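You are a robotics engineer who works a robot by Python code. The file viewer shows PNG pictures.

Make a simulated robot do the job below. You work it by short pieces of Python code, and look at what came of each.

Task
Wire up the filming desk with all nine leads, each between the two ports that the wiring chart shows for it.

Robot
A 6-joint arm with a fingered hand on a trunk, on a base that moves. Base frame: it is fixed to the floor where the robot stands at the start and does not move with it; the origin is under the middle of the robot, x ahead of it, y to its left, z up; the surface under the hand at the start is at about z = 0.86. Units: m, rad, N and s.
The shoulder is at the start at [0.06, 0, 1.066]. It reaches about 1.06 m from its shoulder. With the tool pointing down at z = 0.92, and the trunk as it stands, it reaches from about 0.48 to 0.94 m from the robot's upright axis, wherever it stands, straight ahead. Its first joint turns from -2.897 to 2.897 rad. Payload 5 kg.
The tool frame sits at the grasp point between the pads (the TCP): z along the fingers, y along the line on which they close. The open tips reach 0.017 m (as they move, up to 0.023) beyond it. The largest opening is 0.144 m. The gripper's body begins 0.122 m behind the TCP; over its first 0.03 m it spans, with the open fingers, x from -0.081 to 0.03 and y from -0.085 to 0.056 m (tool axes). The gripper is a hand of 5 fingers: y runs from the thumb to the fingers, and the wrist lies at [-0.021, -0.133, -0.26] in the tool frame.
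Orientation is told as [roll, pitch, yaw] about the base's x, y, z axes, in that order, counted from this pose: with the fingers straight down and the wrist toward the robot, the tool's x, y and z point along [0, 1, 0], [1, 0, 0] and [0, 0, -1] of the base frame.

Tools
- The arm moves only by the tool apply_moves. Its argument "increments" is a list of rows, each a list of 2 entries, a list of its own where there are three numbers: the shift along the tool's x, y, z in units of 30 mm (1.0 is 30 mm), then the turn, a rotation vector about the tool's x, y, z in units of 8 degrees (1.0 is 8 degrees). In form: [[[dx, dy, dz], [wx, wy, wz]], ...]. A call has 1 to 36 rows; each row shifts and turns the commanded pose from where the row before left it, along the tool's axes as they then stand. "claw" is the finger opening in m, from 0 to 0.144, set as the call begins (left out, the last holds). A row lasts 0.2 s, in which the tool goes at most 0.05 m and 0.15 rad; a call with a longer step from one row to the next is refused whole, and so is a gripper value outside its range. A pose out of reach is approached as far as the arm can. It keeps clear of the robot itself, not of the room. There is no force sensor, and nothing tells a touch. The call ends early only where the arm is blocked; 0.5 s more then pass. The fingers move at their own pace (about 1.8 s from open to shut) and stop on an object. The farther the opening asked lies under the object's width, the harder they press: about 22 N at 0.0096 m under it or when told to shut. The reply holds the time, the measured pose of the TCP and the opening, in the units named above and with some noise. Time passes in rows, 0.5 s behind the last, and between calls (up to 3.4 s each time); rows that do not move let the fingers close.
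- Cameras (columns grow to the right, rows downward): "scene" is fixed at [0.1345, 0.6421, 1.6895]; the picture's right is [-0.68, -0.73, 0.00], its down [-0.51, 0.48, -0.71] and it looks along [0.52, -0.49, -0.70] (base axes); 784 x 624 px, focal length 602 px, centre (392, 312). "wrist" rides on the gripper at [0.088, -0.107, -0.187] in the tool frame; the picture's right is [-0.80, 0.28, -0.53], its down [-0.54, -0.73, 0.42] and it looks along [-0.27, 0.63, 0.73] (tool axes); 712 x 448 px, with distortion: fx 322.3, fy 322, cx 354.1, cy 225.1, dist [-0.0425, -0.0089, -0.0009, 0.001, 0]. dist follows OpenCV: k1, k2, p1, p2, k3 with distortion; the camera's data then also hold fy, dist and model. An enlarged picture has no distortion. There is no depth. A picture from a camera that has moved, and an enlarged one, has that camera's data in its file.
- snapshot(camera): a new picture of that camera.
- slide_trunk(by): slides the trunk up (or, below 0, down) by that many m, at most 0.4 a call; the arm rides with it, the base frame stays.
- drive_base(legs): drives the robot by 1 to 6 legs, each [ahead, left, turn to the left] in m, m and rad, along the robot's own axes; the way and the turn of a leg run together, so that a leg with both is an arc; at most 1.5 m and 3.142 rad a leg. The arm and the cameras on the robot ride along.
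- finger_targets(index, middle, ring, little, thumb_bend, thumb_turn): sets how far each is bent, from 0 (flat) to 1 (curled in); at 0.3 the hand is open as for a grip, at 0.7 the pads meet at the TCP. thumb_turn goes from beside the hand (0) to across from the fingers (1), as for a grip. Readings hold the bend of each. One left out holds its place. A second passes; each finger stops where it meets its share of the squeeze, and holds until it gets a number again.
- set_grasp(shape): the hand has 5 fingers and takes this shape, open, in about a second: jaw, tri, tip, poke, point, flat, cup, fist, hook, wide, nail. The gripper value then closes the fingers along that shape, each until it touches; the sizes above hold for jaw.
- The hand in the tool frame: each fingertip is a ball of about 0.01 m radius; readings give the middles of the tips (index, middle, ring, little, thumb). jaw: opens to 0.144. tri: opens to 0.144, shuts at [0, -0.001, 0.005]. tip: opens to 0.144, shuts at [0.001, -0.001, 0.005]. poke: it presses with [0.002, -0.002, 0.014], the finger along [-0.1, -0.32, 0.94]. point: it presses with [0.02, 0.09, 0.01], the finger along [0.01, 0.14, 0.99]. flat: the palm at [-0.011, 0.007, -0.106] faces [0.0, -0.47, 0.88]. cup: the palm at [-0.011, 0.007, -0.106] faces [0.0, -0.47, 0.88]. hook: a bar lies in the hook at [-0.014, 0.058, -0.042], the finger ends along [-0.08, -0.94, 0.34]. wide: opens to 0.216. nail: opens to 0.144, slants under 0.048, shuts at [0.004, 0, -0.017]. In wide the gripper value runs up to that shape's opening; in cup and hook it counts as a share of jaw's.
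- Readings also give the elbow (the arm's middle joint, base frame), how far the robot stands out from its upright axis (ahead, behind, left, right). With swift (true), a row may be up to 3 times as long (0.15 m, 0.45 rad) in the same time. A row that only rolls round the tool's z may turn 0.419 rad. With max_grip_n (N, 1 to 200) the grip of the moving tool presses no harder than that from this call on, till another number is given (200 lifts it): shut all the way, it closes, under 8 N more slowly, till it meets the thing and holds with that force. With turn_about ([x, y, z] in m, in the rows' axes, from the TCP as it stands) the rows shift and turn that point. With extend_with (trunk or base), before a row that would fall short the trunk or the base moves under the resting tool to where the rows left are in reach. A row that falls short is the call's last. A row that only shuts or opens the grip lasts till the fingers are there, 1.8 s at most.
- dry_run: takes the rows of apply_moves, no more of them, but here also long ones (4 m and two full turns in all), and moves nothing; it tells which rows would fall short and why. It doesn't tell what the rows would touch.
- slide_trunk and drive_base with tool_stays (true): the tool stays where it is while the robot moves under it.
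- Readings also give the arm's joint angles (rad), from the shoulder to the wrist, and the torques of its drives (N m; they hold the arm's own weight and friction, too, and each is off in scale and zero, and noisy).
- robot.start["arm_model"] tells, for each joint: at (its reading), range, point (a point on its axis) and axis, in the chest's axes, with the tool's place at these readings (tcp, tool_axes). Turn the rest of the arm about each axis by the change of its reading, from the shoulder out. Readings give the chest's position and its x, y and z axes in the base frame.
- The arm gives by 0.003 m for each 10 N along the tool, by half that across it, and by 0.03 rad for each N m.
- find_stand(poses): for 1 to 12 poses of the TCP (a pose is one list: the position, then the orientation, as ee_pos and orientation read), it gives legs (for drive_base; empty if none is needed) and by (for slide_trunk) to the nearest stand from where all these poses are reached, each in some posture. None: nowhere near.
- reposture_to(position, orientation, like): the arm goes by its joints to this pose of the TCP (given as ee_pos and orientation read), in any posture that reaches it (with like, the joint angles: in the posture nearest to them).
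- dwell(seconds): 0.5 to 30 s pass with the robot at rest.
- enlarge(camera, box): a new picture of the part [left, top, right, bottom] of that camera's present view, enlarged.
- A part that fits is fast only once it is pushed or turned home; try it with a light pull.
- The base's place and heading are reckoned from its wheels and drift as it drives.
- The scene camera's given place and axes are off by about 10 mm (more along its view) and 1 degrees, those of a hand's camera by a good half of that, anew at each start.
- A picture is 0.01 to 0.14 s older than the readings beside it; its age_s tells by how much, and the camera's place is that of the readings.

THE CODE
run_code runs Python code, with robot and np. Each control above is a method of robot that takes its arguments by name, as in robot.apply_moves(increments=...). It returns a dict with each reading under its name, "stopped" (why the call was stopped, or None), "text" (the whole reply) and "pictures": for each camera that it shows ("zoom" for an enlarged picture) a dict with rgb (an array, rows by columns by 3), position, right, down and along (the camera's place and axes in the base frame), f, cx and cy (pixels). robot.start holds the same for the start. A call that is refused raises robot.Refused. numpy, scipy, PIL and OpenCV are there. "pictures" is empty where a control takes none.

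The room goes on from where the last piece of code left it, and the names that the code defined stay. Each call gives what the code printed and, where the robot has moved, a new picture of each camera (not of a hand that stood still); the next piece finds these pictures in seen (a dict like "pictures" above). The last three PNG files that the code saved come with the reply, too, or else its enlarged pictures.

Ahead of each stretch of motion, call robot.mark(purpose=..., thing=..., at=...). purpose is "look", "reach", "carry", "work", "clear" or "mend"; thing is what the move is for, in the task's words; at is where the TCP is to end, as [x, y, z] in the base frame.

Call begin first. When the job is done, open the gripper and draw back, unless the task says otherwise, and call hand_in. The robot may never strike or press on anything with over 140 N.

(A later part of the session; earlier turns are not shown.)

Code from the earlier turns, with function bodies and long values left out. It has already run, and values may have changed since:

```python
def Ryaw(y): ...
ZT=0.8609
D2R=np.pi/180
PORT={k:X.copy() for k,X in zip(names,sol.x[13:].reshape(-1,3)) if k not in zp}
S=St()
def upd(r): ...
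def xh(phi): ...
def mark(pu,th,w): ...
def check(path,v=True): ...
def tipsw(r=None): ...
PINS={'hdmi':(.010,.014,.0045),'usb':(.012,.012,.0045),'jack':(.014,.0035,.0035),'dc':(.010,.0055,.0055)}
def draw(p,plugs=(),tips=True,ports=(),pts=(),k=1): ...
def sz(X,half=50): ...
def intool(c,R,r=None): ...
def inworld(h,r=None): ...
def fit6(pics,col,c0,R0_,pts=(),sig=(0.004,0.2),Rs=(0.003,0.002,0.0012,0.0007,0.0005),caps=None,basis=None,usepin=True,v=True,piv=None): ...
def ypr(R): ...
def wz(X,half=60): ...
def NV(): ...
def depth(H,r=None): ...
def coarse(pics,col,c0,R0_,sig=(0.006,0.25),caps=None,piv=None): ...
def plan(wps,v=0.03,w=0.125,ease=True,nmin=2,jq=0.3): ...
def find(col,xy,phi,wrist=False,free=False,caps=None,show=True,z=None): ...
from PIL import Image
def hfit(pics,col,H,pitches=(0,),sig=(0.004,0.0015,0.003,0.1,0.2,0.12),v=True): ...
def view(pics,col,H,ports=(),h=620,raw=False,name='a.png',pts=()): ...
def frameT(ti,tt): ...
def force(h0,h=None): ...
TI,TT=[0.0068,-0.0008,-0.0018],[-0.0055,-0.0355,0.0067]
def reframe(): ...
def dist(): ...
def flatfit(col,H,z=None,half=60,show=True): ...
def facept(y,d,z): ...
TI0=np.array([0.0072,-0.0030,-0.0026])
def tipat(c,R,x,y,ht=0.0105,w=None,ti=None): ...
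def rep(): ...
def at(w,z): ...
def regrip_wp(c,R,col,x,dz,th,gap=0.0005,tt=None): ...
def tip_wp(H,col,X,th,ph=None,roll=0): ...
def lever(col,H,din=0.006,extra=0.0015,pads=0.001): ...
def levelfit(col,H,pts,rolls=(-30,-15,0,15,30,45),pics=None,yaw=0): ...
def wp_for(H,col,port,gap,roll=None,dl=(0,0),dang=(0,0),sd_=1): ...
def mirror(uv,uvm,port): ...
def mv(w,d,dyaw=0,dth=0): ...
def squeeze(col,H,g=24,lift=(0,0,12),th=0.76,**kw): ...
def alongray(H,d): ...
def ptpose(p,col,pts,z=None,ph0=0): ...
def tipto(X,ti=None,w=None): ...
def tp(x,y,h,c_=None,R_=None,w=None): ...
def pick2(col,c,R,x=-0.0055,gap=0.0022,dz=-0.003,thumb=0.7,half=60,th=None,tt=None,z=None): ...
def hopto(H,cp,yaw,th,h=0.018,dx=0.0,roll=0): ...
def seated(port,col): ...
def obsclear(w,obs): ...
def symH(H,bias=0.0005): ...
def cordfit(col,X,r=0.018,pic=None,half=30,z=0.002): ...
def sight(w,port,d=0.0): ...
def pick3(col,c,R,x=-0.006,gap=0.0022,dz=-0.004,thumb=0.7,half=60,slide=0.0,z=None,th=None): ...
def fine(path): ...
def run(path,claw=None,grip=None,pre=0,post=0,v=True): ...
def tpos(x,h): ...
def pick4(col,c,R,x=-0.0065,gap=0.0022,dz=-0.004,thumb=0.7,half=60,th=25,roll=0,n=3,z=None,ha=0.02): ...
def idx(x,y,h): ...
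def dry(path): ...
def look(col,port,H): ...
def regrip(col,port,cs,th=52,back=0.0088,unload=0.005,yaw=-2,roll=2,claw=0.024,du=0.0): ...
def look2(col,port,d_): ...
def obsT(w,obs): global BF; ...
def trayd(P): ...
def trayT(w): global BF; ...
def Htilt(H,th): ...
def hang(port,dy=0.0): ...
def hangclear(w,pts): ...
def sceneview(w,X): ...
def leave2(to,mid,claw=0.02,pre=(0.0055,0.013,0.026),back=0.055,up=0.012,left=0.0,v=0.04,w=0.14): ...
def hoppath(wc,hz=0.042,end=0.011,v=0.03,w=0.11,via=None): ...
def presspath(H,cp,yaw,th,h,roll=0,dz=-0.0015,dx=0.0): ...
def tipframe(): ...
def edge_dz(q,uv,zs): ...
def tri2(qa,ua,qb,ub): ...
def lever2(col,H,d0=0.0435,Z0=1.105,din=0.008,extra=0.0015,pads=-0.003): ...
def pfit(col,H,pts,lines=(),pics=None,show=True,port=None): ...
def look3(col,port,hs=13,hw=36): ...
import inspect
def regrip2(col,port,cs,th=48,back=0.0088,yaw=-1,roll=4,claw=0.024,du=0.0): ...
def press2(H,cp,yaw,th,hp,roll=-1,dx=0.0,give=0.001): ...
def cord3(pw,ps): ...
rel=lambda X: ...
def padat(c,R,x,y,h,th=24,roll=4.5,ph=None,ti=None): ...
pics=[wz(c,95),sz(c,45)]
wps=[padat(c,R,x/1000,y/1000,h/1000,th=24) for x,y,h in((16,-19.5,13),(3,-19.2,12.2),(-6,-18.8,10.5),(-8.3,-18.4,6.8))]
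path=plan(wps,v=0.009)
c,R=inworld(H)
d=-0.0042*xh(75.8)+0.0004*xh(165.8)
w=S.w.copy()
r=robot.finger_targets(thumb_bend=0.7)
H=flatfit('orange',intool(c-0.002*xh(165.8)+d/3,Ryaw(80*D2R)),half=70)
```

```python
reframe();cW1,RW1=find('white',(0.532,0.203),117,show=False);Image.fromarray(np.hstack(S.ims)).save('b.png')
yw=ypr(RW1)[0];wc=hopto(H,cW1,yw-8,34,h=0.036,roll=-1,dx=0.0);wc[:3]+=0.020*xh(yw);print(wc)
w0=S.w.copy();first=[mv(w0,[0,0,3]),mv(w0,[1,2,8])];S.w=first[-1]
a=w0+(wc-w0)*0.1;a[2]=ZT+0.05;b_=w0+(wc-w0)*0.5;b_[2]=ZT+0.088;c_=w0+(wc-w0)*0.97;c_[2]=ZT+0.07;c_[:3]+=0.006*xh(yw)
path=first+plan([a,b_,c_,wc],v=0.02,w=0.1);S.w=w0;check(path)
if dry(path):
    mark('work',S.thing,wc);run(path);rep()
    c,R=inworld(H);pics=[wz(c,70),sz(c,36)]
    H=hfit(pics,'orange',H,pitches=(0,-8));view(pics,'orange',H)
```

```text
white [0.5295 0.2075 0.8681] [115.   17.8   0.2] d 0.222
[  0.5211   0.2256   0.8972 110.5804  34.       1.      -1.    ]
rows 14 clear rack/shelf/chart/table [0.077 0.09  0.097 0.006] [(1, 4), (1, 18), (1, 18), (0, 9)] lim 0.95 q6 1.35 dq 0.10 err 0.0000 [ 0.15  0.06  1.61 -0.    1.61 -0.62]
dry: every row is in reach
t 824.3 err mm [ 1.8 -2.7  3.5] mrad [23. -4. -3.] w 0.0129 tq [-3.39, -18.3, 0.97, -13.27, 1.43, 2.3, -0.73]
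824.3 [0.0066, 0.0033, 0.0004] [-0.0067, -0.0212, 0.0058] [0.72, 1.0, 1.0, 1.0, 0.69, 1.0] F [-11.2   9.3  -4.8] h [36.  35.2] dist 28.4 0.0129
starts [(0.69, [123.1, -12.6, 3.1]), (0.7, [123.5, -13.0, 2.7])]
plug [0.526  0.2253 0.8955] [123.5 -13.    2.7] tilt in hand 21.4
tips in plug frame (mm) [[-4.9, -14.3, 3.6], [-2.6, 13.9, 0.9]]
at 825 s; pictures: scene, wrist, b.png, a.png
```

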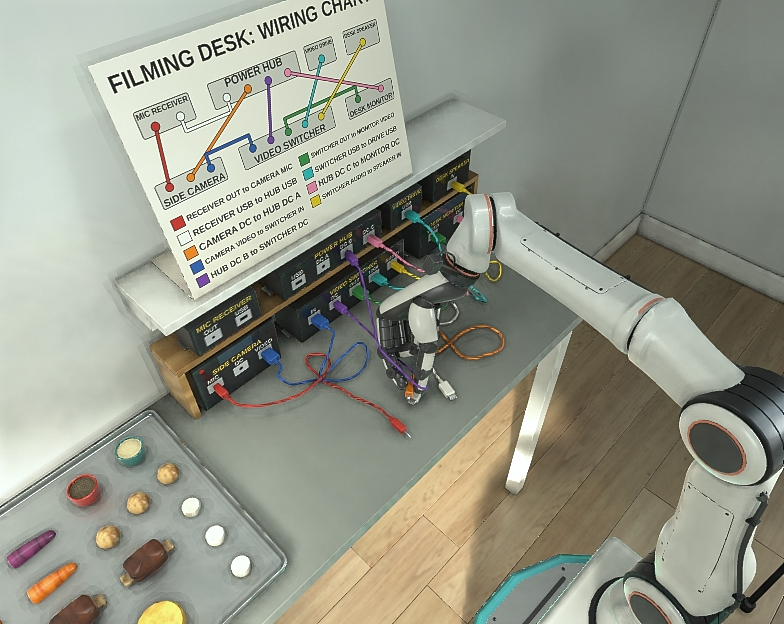

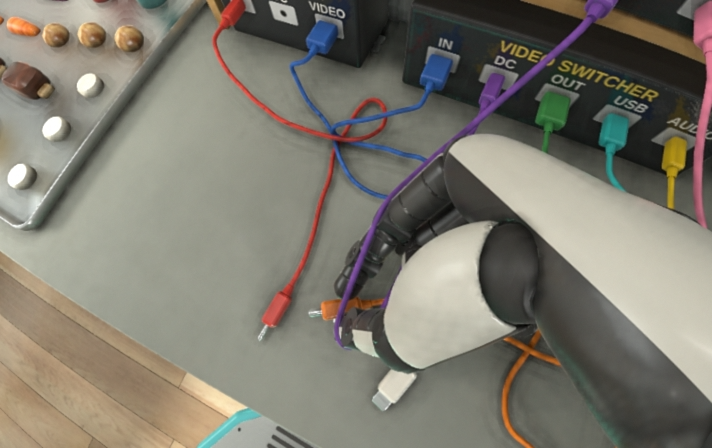

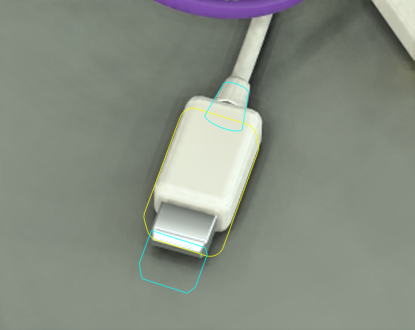

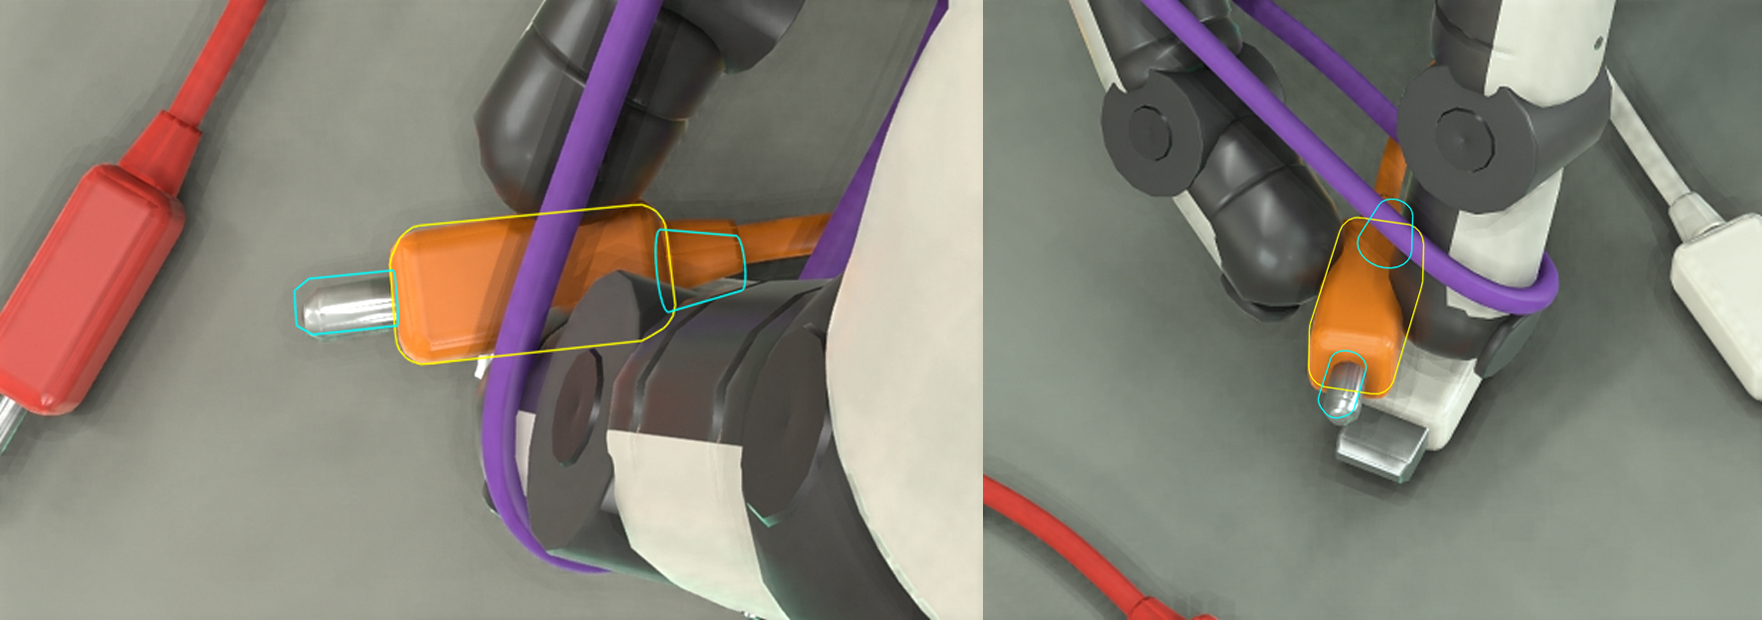

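```python
hT=S.last;w=mv(S.w,[22,-5,4]);mark('mend',S.thing,w);run([(S.w+w)/2,w]);rep();print(force(S.last,hT))
a=sz(PORT['hub_b']-0.014*NV(),14);b=sz(PORT['sw_dc']-0.014*NV(),14)
Image.fromarray(np.hstack([draw(a,[seated('hub_b','purple')],tips=False),draw(b,[seated('sw_dc','purple')],tips=False)])).save('b.png')
c,R=inworld(H);pics=[wz(c,90),sz(c,50)];view(pics,'orange',H)
```

```text
t 826.7 err mm [-2.4 -0.   2.4] mrad [15. -1.  3.] w 0.0136 tq [0.0, -20.66, 0.58, -17.52, 1.85, 0.36, -0.22]
826.7 [0.0072, 0.0024, -0.0001] [-0.0066, -0.0232, 0.0054] [0.73, 1.0, 1.0, 1.0, 0.7, 1.0] F [-1.3  4.6  1.4] h [39.9 39.4] dist 29.6 0.0136
(array([-9.9,  4.6, -6.2]), array([-0.7,  0.7,  0.4, -0.7,  0. ,  0. , -0.3]))
at 827 s; pictures: scene, wrist, b.png, a.png
```

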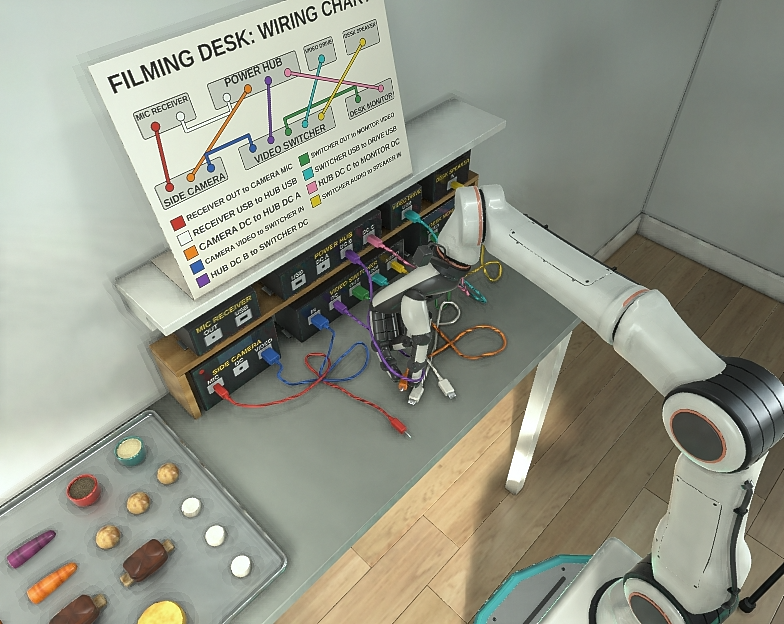

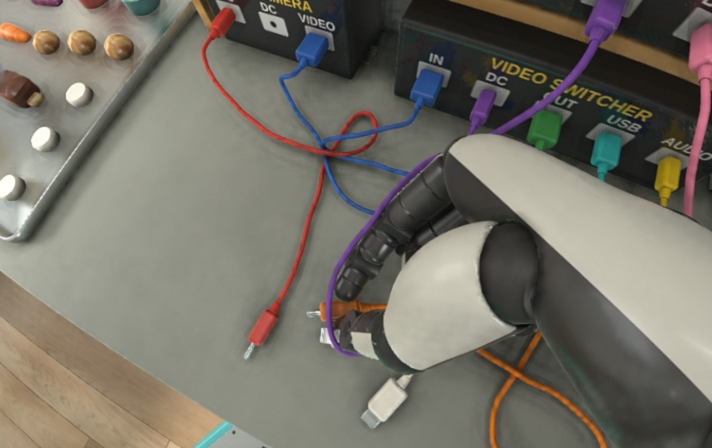

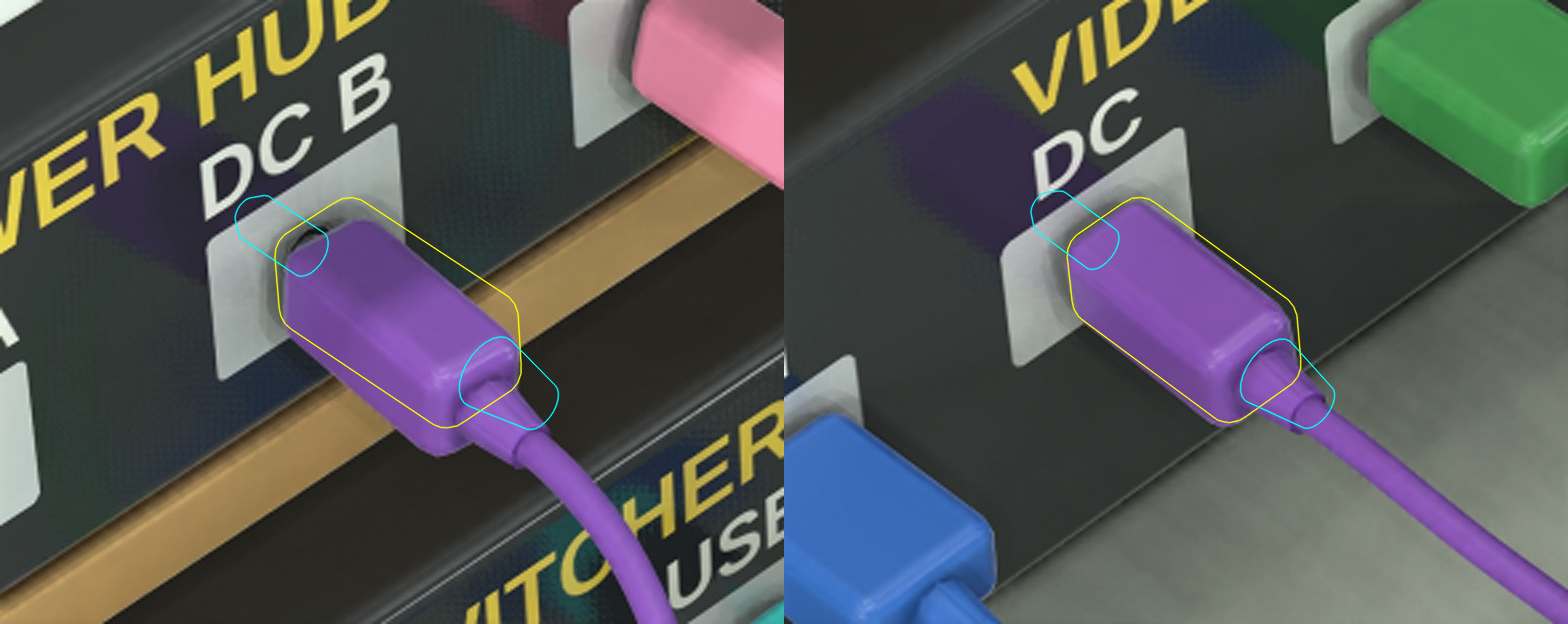

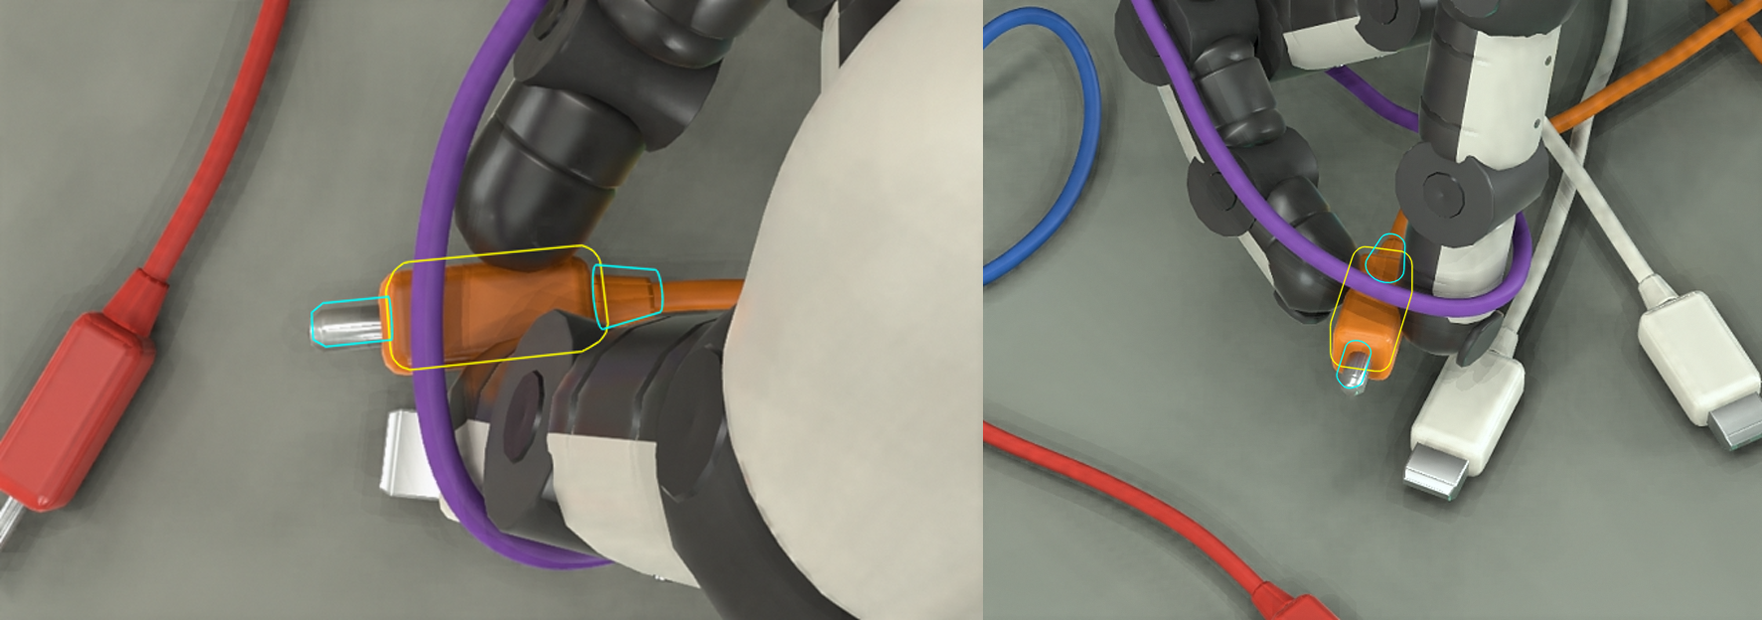

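```python
reframe();w=hopto(H,np.array([0.578,0.243,0]),96,22,h=0.0085,roll=3);a=S.w+(w-S.w)*0.6;a[2]=ZT+0.032;b_=mv(w,[0,0,9])
path=plan([a,b_,w],v=0.016,w=0.09);check(path)
if dry(path):
    mark('mend',S.thing,w);S.h0=S.last;run(path);rep();cD,RD=inworld(H)
    r=robot.finger_targets(thumb_bend=0.53);upd(r);frameT(TI,TT)
    u=S.w.copy();u[:3]+=0.003*xh(6);path=[mv(u,[0,0,2])];w0=S.w.copy();S.w=path[0];path+=plan([mv(u,[0,-1,25]),mv(u,[0,-4,88])],v=0.025);S.w=w0
    run(path);rep()
    cD[2]=ZT+0.0066;cD,RD=find('orange',cD[:2],ypr(RD)[0],wrist=True,show=False)
    view([wz(cD,110),sz(cD,60)],'orange',intool(cD,RD))
```

```text
rows 9 clear rack/shelf/chart/table [0.084 0.104 0.115 0.007] [(7, 4), (6, 8), (8, 18), (8, 2)] lim 0.94 q6 1.35 dq 0.12 err 0.0000 [-0.06  0.04  1.62 -0.32  1.35  0.18]
dry: every row is in reach
t 829.2 err mm [-0.9  0.4  2. ] mrad [16. -5.  2.] w 0.0136 tq [-0.6, -18.42, 0.79, -17.81, 0.04, -0.95, -0.26]
829.2 [0.0071, 0.0014, 0.0005] [-0.0066, -0.0232, 0.0054] [0.73, 1.0, 1.0, 1.0, 0.7, 1.0] F [ 4.1 -4.4 -3.5] h [ 9.7 11.3] dist 28.6 0.0136
t 832.6 err mm [-3.8 -1.5  1. ] mrad [14. -4.  3.] w 0.0316 tq [0.23, -18.83, 0.96, -18.1, 0.26, -0.73, -0.24]
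832.6 [0.0071, 0.0014, 0.0005] [-0.0069, -0.0422, 0.0054] [0.73, 1.0, 1.0, 1.0, 0.55, 1.0] F [ 3.  -4.1 -1.7] h [ 96.7 105.3] dist 46.1 0.0316
orange [0.5731 0.2474 0.8691] [89.3 -0.  -0. ] d 0.177
at 833 s; pictures: scene, wrist, a.png
```

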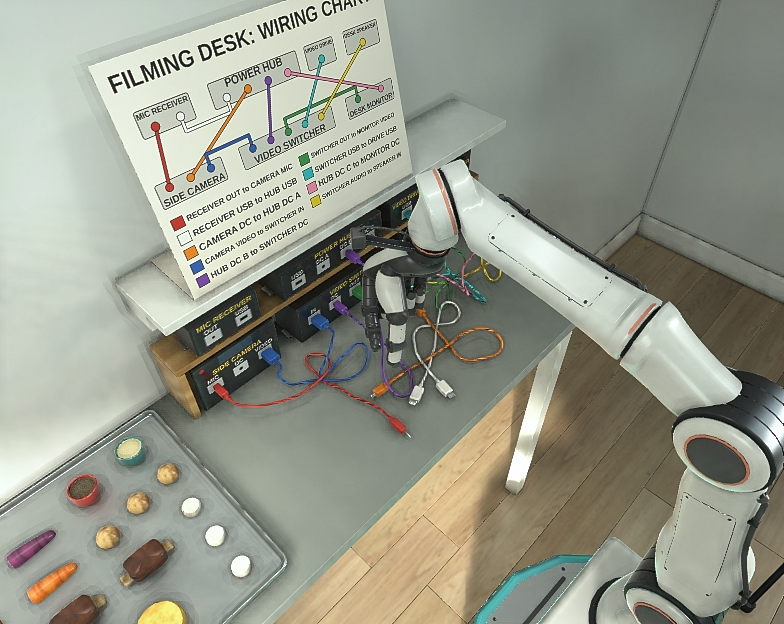

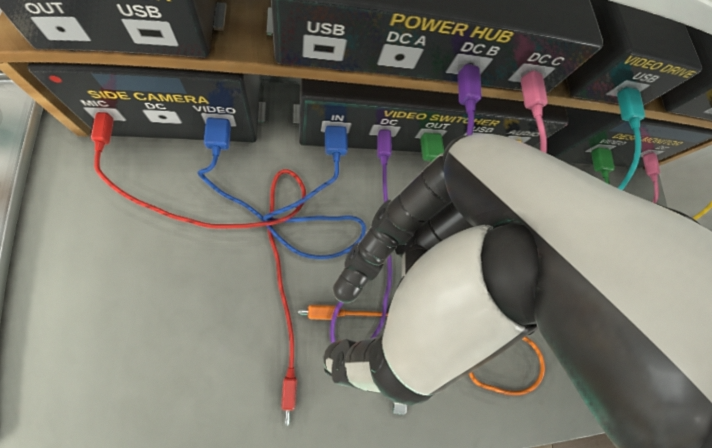

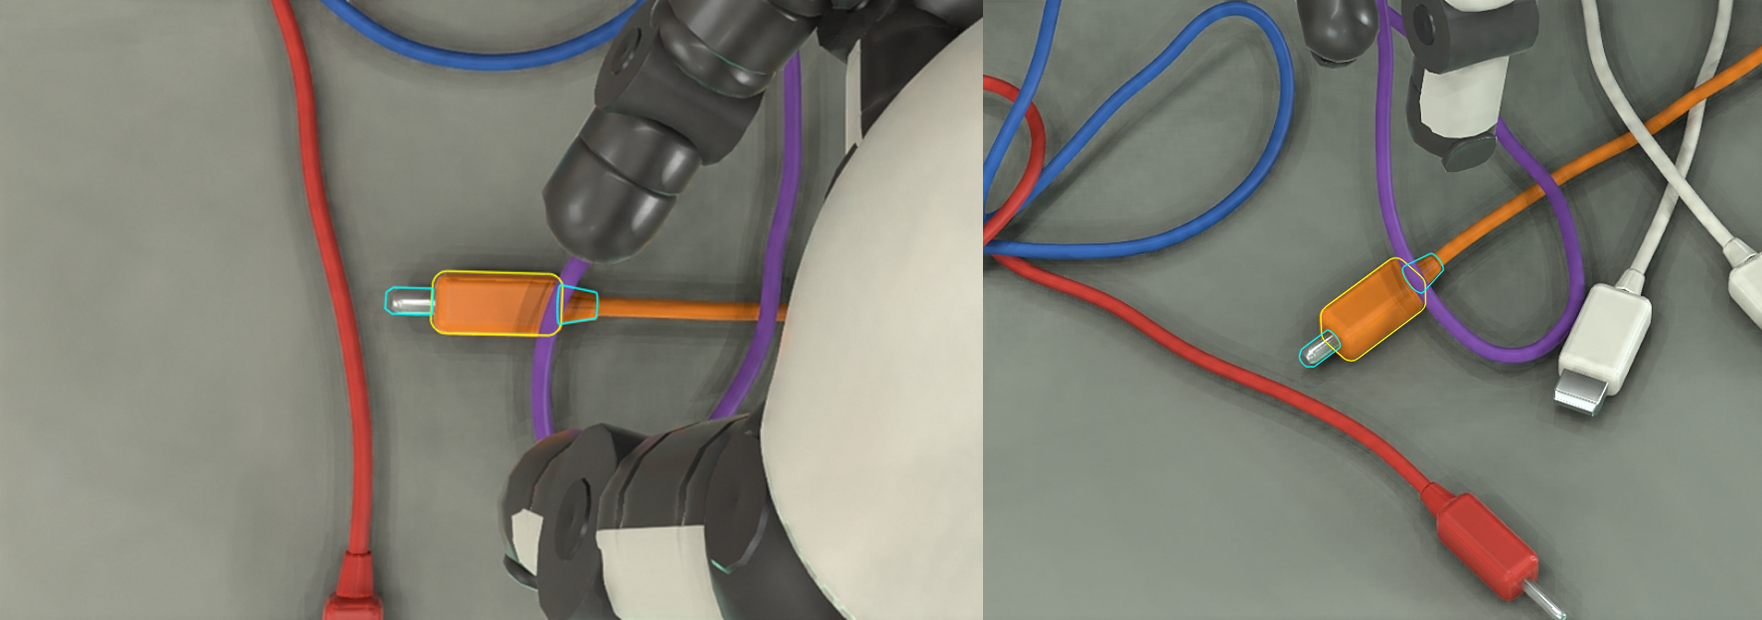

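```python
c,R=cD.copy(),RD.copy();c[2]=ZT+0.0066
hi=cord3([(578,265),(552,320),(541,380),(543,430)],[(1385,20),(1383,150),(1395,225),(1420,280),(1455,325),(1490,350),(1530,355),(1565,330)]);print(rel(hi))
r=robot.finger_targets(index=0.74,thumb_bend=0.575);upd(r);print(r['fingertips'][0],r['fingertips'][4])
wps=[padat(c,R,x/1000,-0.0195,h/1000,ti=TI0,th=24) for x,h in((4,55),(10,28),(9,13))]
path=plan(wps,v=0.022);check(path);S.h0=S.last
mark('reach',S.thing,path[-1]);run(path);rep()
H=flatfit('orange',intool(c,R),half=85)
```

```text
[[-14.6  -8.5  30.5]
 [ -3.9   1.2  78. ]
 [ -9.7  15.5  15. ]
 [-11.   25.9  11. ]]
[0.0088, -0.0029, -0.0021] [-0.0054, -0.0345, 0.004]
rows 6 clear rack/shelf/chart/table [0.071 0.076 0.091 0.007] [(3, 4), (0, 4), (1, 8), (5, 2)] lim 0.99 q6 1.37 dq 0.09 err 0.0000 [-0.03  0.09  1.58 -0.2   1.37  0.01]
t 835.1 err mm [-1.4 -0.4  1.8] mrad [15. -4.  8.] w 0.021 tq [-0.77, -19.76, 0.76, -17.56, 0.54, -0.62, -0.1]
835.1 [0.0088, -0.0029, -0.0021] [-0.0056, -0.034, 0.0046] [0.74, 1.0, 1.0, 1.0, 0.6, 1.0] F [-0.4  1.1  0.2] h [15.3 17.6] dist 34.9 0.021
fit d [-0.1 -0.  -0. ] [-0.  -0.1 -0.3] +- [0.3 0.2 1.2] [1.7 1.7 0.7] n [42, 59] rms 0.08
orange [0.5745 0.2468 0.8678] h 6.6 [88.8 -0.1 -0. ]
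tips in plug frame (mm) [[12.7, -20.7, 8.7], [8.7, 13.9, 11.0]]
tilt 24.7
at 835 s; pictures: scene, wrist, a.png
```

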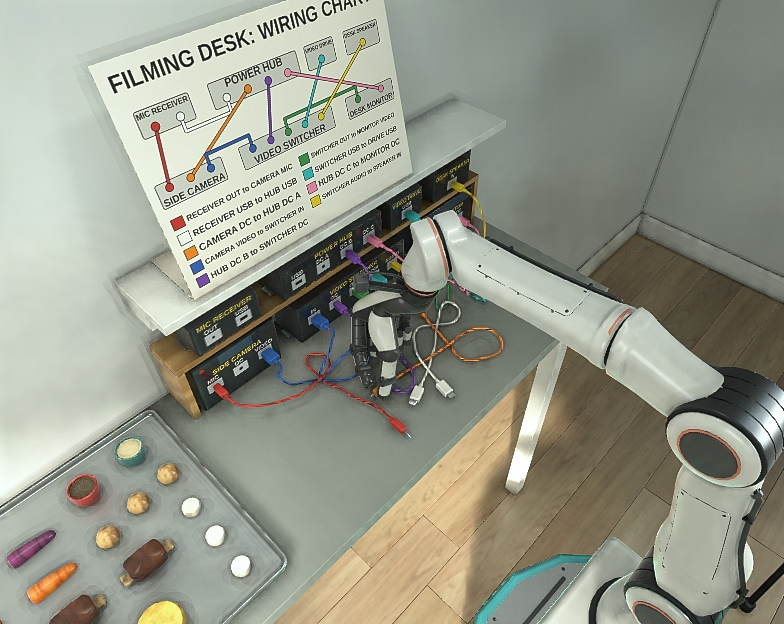

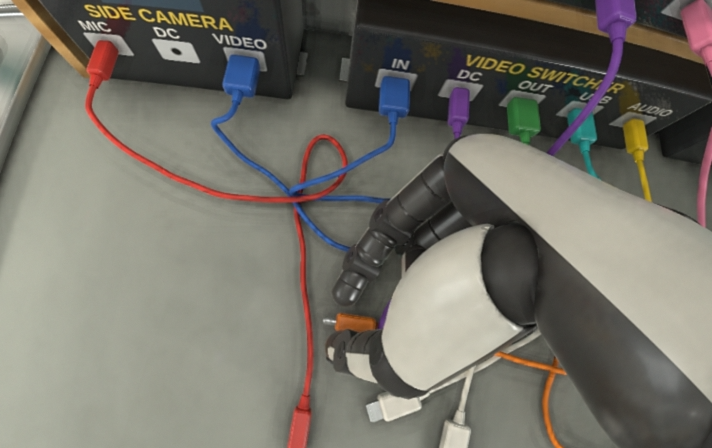

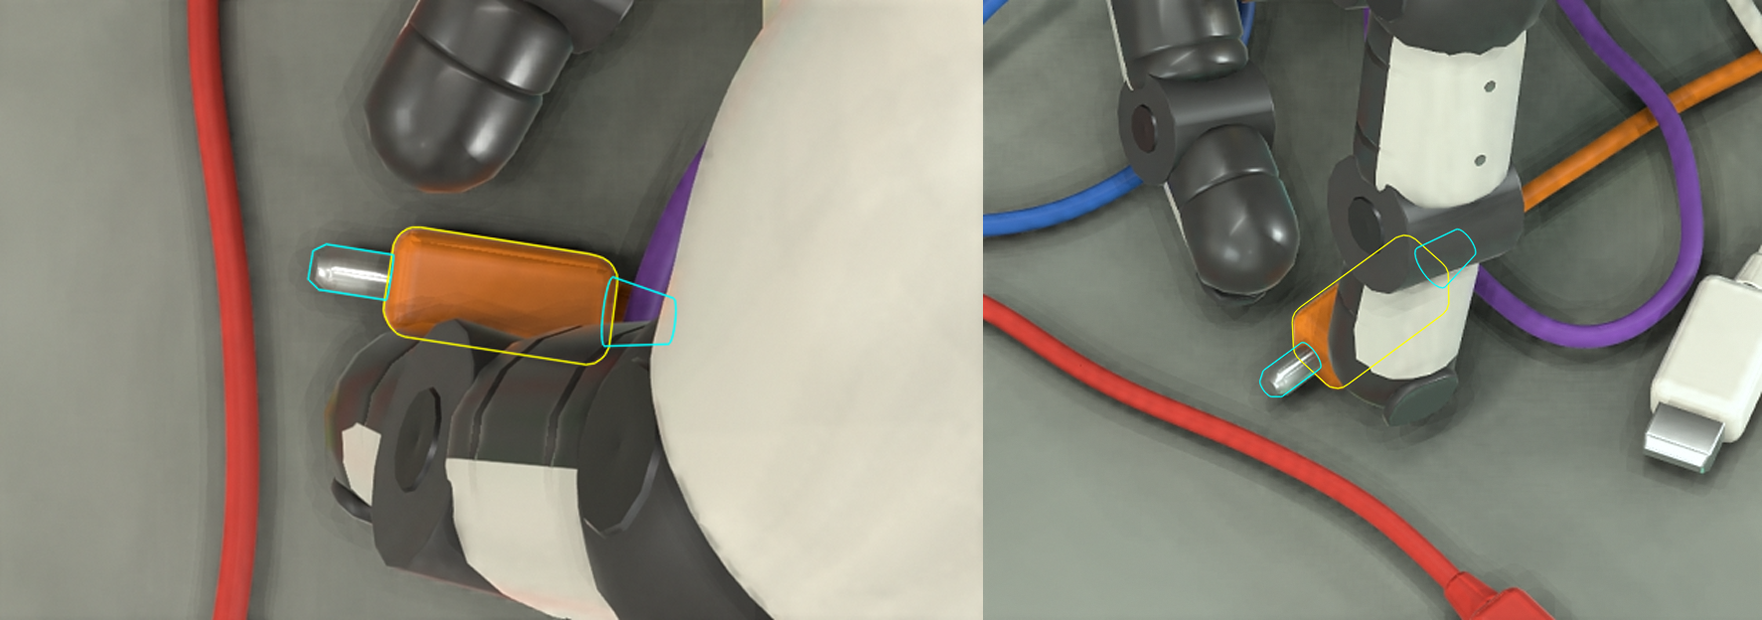

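```python
c,R=inworld(H);c[2]=ZT+0.0066;R=Ryaw(ypr(R)[0]*D2R);ph=ypr(R)[0]
wps=[padat(c,R,x/1000,y/1000,h/1000,th=24,ph=ph+dp_,roll=4) for x,y,h,dp_ in((8,-17.8,13.5,-1),(0,-17.6,12,-3),(-6,-17.6,10,-5),(-8.5,-17.6,6.2,-5))]
path=plan(wps,v=0.008);check(path);S.h0=S.last
run(path);rep();depth(intool(c,R))
r=robot.finger_targets(thumb_bend=0.7);upd(r);rep()
H=flatfit('orange',intool(c-0.002*xh(ph+90),R),half=70)
```

```text
rows 5 clear rack/shelf/chart/table [ 0.074  0.102  0.114 -0.   ] [(0, 4), (0, 8), (0, 18), (4, 2)] lim 0.92 q6 1.32 dq 0.04 err 0.0000 [ 0.01  0.05  1.65 -0.2   1.32  0.09]
t 836.6 err mm [-1.1 -0.8  3.2] mrad [ 5. -8. 12.] w 0.0202 tq [0.47, -16.96, 0.88, -16.69, -0.01, -0.32, -0.07]
836.6 [0.0083, -0.0041, -0.0029] [-0.0056, -0.034, 0.0046] [0.74, 1.0, 1.0, 1.0, 0.6, 1.0] F [-1.2 -0.9 -2.7] h [10.3 11.2] dist 33.8 0.0202
tips in plug frame (mm) [[-9.3, -16.8, 3.7], [-9.6, 17.0, 4.6]]
837.9 [0.0079, -0.0025, -0.0022] [-0.0051, -0.0285, 0.0079] [0.74, 1.0, 1.0, 1.0, 0.7, 1.0] F [ 0.8 -0.1 -7. ] h [11.   8.5] dist 30.8 0.0156
fit d [-0.  -0.   0.3] [-0.1  0.1 -0.3] +- [0.2 0.2 1.1] [1.6 1.7 0.7] n [78, 56] rms 0.1
orange [0.5787 0.2465 0.8683] h 7.1 [85.4  0.1 -0.1]
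tips in plug frame (mm) [[-8.9, -14.1, 3.9], [-10.3, 16.6, 1.5]]
tilt 24.6
at 839 s; pictures: scene, wrist, a.png
```

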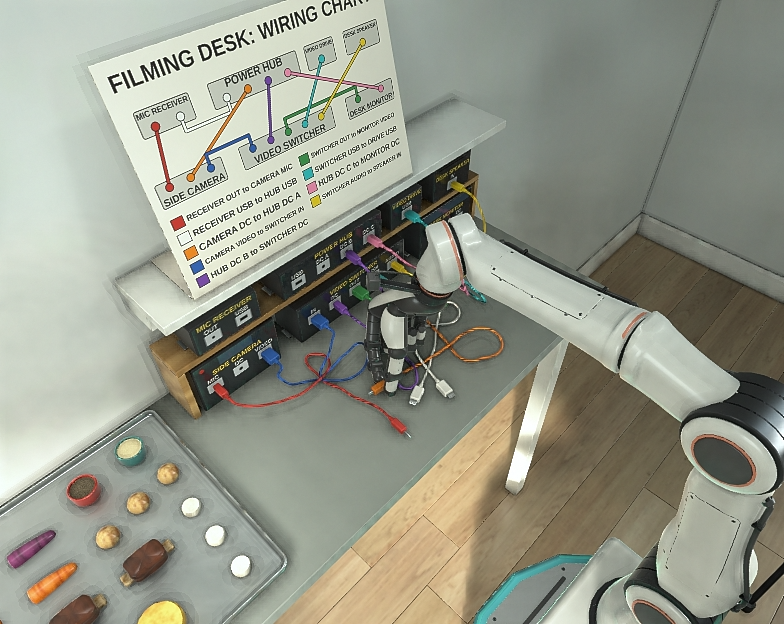

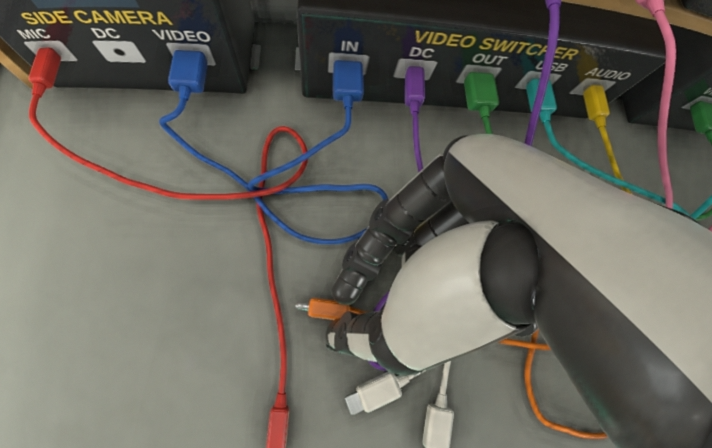

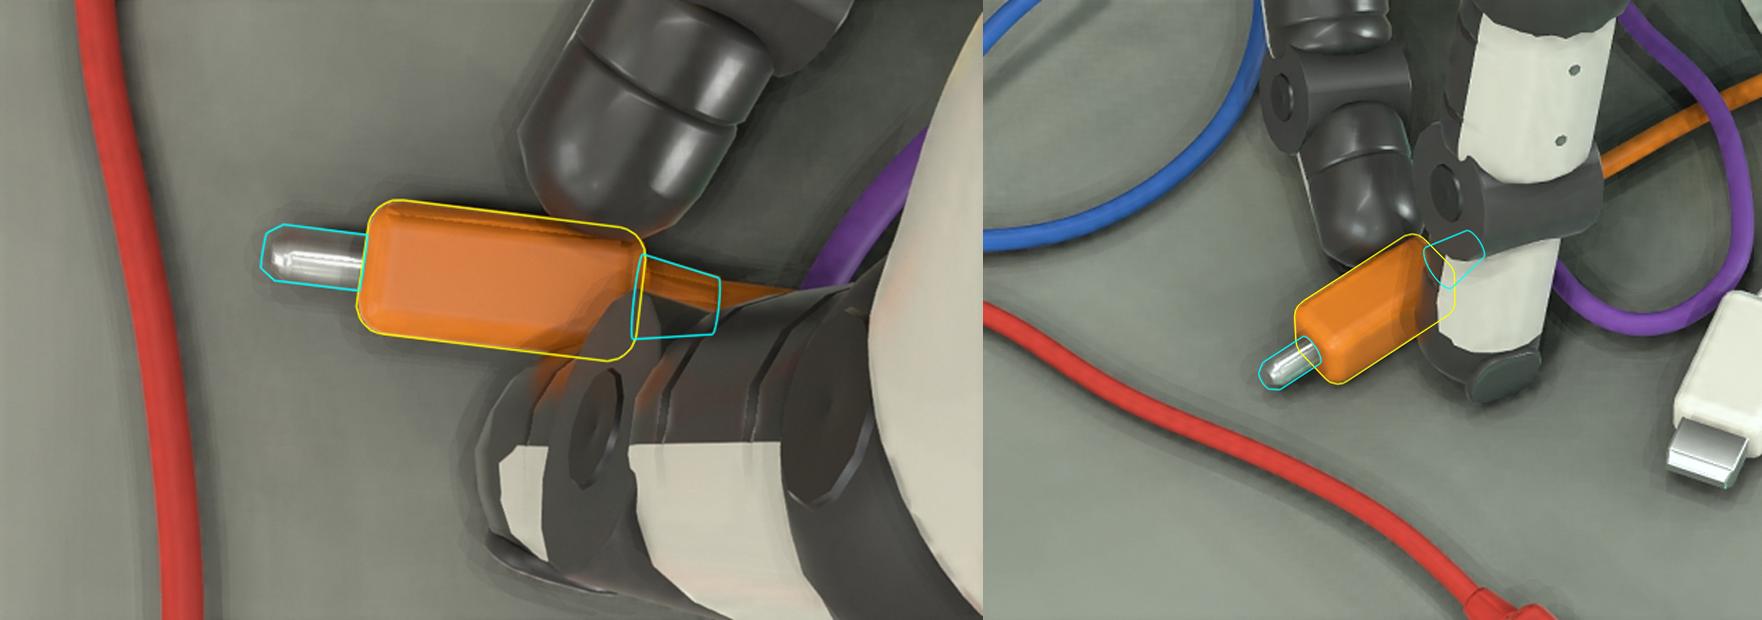

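```python
X=np.array([0.528,0.207,ZT+0.006]);pics=[wz(X,55),sz(X,24)];view(pics,'white',intool(X,Ryaw(115*D2R)))
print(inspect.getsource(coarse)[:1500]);print(PINS)
```

```text
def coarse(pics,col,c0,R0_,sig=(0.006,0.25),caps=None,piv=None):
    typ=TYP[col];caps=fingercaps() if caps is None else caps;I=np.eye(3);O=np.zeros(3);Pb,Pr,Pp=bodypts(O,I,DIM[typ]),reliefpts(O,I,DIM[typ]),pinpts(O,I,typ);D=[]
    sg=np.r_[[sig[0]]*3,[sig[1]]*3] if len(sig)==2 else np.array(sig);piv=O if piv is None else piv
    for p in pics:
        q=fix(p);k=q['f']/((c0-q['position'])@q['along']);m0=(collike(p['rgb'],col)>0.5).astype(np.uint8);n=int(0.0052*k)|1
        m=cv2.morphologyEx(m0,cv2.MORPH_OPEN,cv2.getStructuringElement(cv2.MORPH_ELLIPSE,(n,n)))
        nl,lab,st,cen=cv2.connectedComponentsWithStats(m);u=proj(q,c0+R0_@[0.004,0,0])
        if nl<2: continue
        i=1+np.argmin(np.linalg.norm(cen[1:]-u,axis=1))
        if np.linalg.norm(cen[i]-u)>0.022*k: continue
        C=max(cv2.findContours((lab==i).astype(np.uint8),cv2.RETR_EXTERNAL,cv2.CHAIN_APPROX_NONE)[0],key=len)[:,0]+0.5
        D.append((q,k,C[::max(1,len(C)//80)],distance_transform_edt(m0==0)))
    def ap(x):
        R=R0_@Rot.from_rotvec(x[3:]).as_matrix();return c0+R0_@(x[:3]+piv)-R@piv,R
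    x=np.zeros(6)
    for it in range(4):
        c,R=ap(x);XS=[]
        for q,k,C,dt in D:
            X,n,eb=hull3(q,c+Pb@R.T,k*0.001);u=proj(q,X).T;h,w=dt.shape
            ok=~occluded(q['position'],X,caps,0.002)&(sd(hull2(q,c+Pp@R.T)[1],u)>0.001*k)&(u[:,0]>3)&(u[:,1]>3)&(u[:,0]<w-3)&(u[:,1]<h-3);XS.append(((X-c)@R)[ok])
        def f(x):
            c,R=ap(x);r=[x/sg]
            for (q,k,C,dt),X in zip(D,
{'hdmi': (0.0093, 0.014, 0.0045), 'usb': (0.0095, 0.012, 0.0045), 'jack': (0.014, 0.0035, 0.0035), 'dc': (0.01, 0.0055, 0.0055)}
at 839 s; pictures: a.png
```

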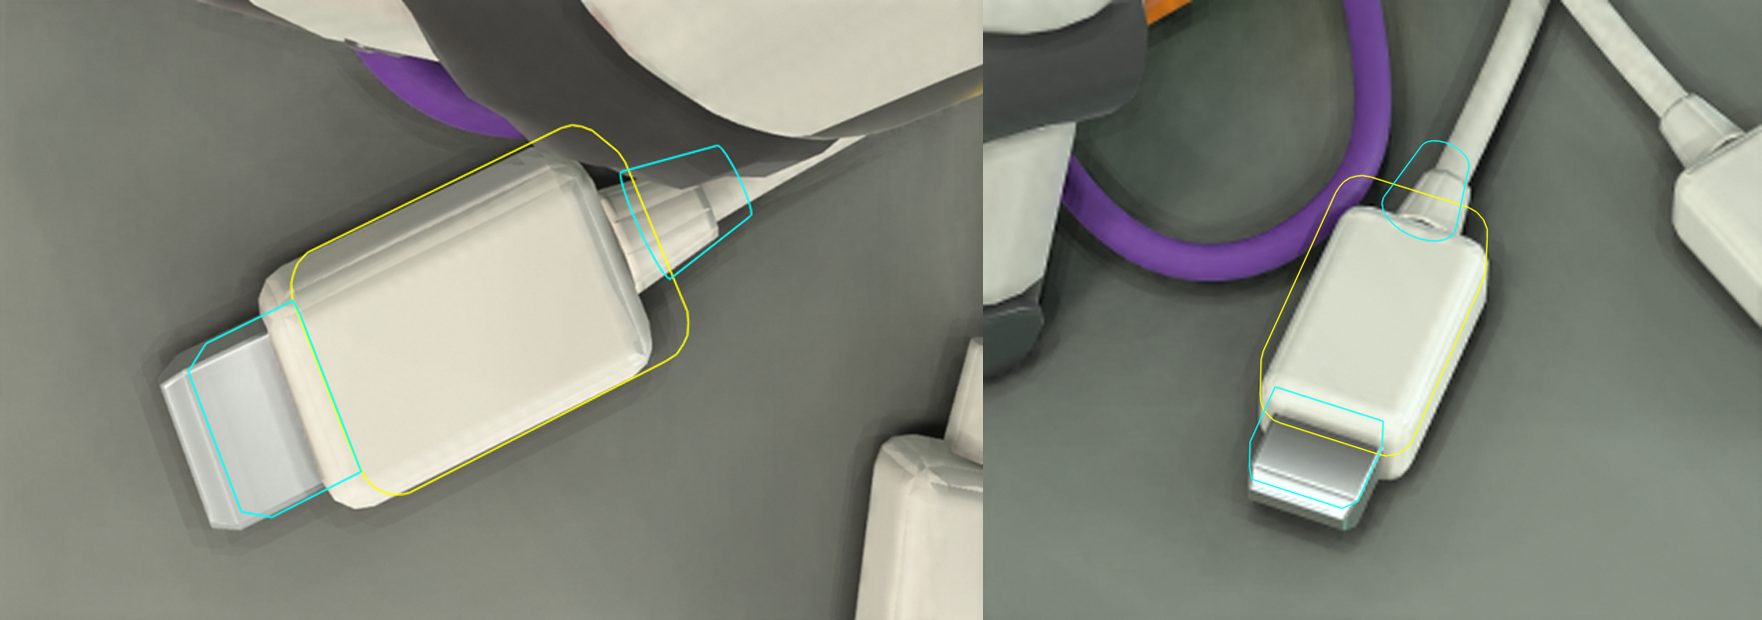

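```python
cW1,RW1=fit6(pics,'white',X+0.0033*xh(115),Ryaw(115*D2R),sig=(0.002,0.002,0.0003,0.01,0.01,0.06),Rs=(0.001,0.0007,0.0005));print(cW1,ypr(RW1));cW1[2]=ZT+0.006
reframe();yw=ypr(RW1)[0];wc=hopto(H,cW1+0.0185*xh(yw),yw-5,33,h=0.019,roll=-1)
path=hoppath(wc,hz=0.038,end=0.010,v=0.02,w=0.1);check(path)
if dry(path):
    mark('work',S.thing,wc);run(path);rep()
    c,R=inworld(H);pics=[wz(c,70),sz(c,32)]
    H=hfit(pics,'orange',H,pitches=(0,8));view(pics,'orange',H);print(((tipsw()[[0,4]]-cW1)@RW1*1000).round(1))
```

```text
fit d [-0.8  0.9 -0.5] [-0.   0.  -2.3] +- [0.1 0.1 0.2] [0.6 0.5 0.5] n [47, 88, 120, 64] rms 0.19
[0.5262 0.2089 0.8668] [112.7   0.   -0. ]
rows 10 clear rack/shelf/chart/table [0.081 0.103 0.114 0.005] [(0, 4), (3, 8), (0, 18), (0, 9)] lim 0.93 q6 1.32 dq 0.12 err 0.0000 [ 0.11  0.08  1.58 -0.11  1.64 -0.52]
dry: every row is in reach
t 841.6 err mm [-1.9 -0.6  0.2] mrad [15. -4.  5.] w 0.0136 tq [-0.28, -19.1, 1.17, -17.67, 1.44, 0.25, -0.24]
841.6 [0.007, 0.0024, 0.0003] [-0.0027, -0.024, 0.0058] [0.73, 1.0, 1.0, 1.0, 0.7, 1.0] F [-1.7  2.2  1.5] h [24.9 29.2] dist 28.7 0.0136
starts [(0.72, [105.2, -5.6, 13.9]), (0.72, [105.0, -5.5, 13.9])]
plug [0.5179 0.2349 0.8871] [105.2  -5.6  13.9] tilt in hand 28.3
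tips in plug frame (mm) [[-8.1, -14.7, 3.5], [-9.7, 13.8, 1.0]]
[[ 17.2 -16.3  18.9]
 [ 18.9  11.9  23.2]]
at 842 s; pictures: scene, wrist, a.png
```

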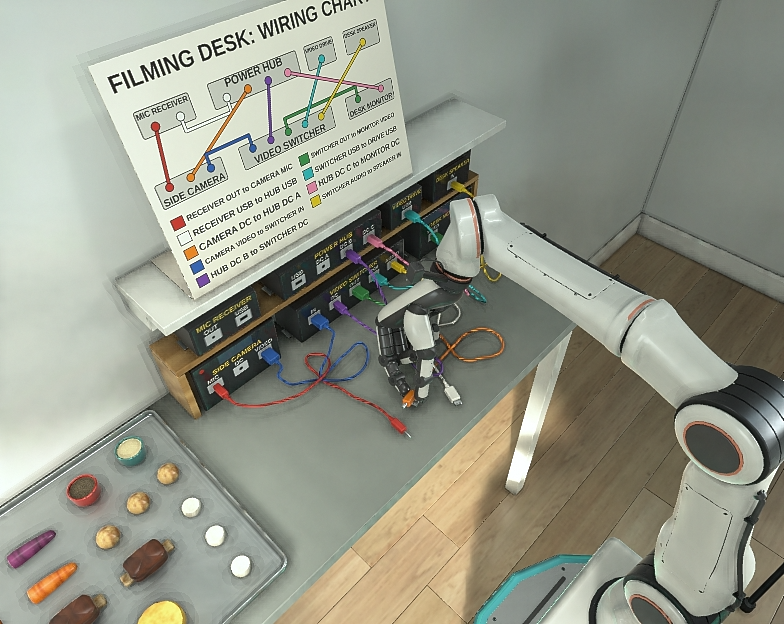

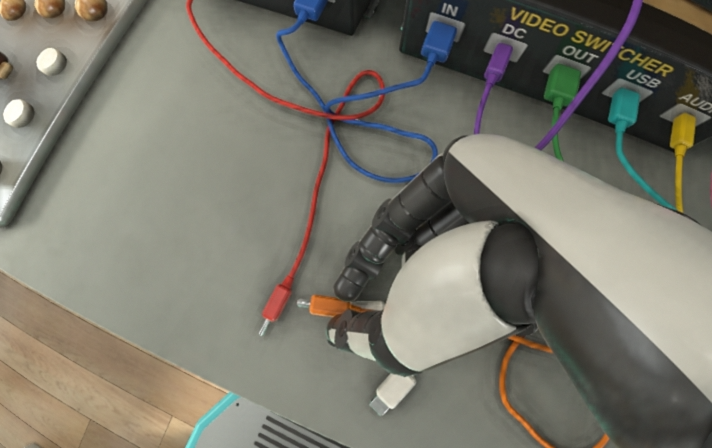

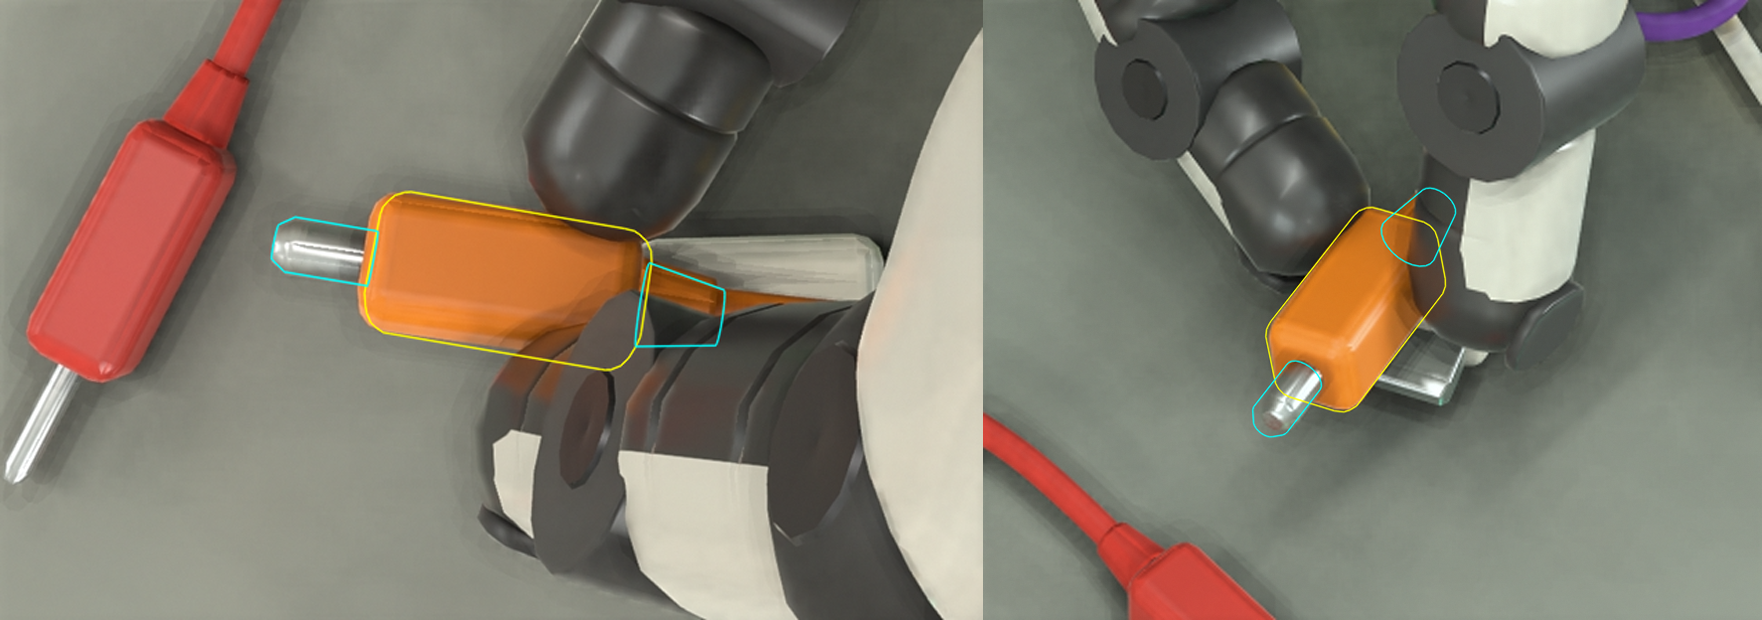

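```python
path=press2(H,cW1+0.0165*xh(yw),yw-4,35,0.0162,roll=0,give=0.0015);check(path)
S.h0=S.last;run(path);rep()
c,R=inworld(H);pics=[wz(c,60),sz(c,26)]
H=hfit(pics,'orange',H,pitches=(0,10,20));view(pics,'orange',H);print(((tipsw()[[0,4]]-cW1)@RW1*1000).round(1))
```

```text
err [-1.9 -0.7  0.2] down 12.3
rows 4 clear rack/shelf/chart/table [0.123 0.132 0.14  0.009] [(0, 4), (0, 52), (0, 53), (3, 11)] lim 0.84 q6 1.50 dq 0.11 err 0.0000 [ 0.18  0.01  1.73  0.12  1.5  -0.66]
t 842.8 err mm [-2.  -1.8  4.4] mrad [18.  1.  7.] w 0.0135 tq [-0.1, -14.76, 1.05, -14.49, 0.78, -0.09, -0.52]
842.8 [0.007, 0.0018, -0.0009] [-0.0033, -0.0252, 0.0057] [0.73, 1.0, 1.0, 1.0, 0.69, 1.0] F [-0.1  1.9 -7.6] h [20.3 19.1] dist 29.6 0.0135
starts [(0.69, [109.1, -8.9, 1.8]), (0.69, [109.0, -8.8, 1.8]), (0.72, [108.1, -7.8, 2.1])]
plug [0.5161 0.2325 0.8796] [108.1  -7.8   2.1] tilt in hand 28.2
tips in plug frame (mm) [[-9.6, -14.3, 3.8], [-11.2, 15.2, 1.8]]
[[ 14.5 -13.4  14.3]
 [ 15.4  16.2  13.1]]
at 843 s; pictures: scene, wrist, a.png
```

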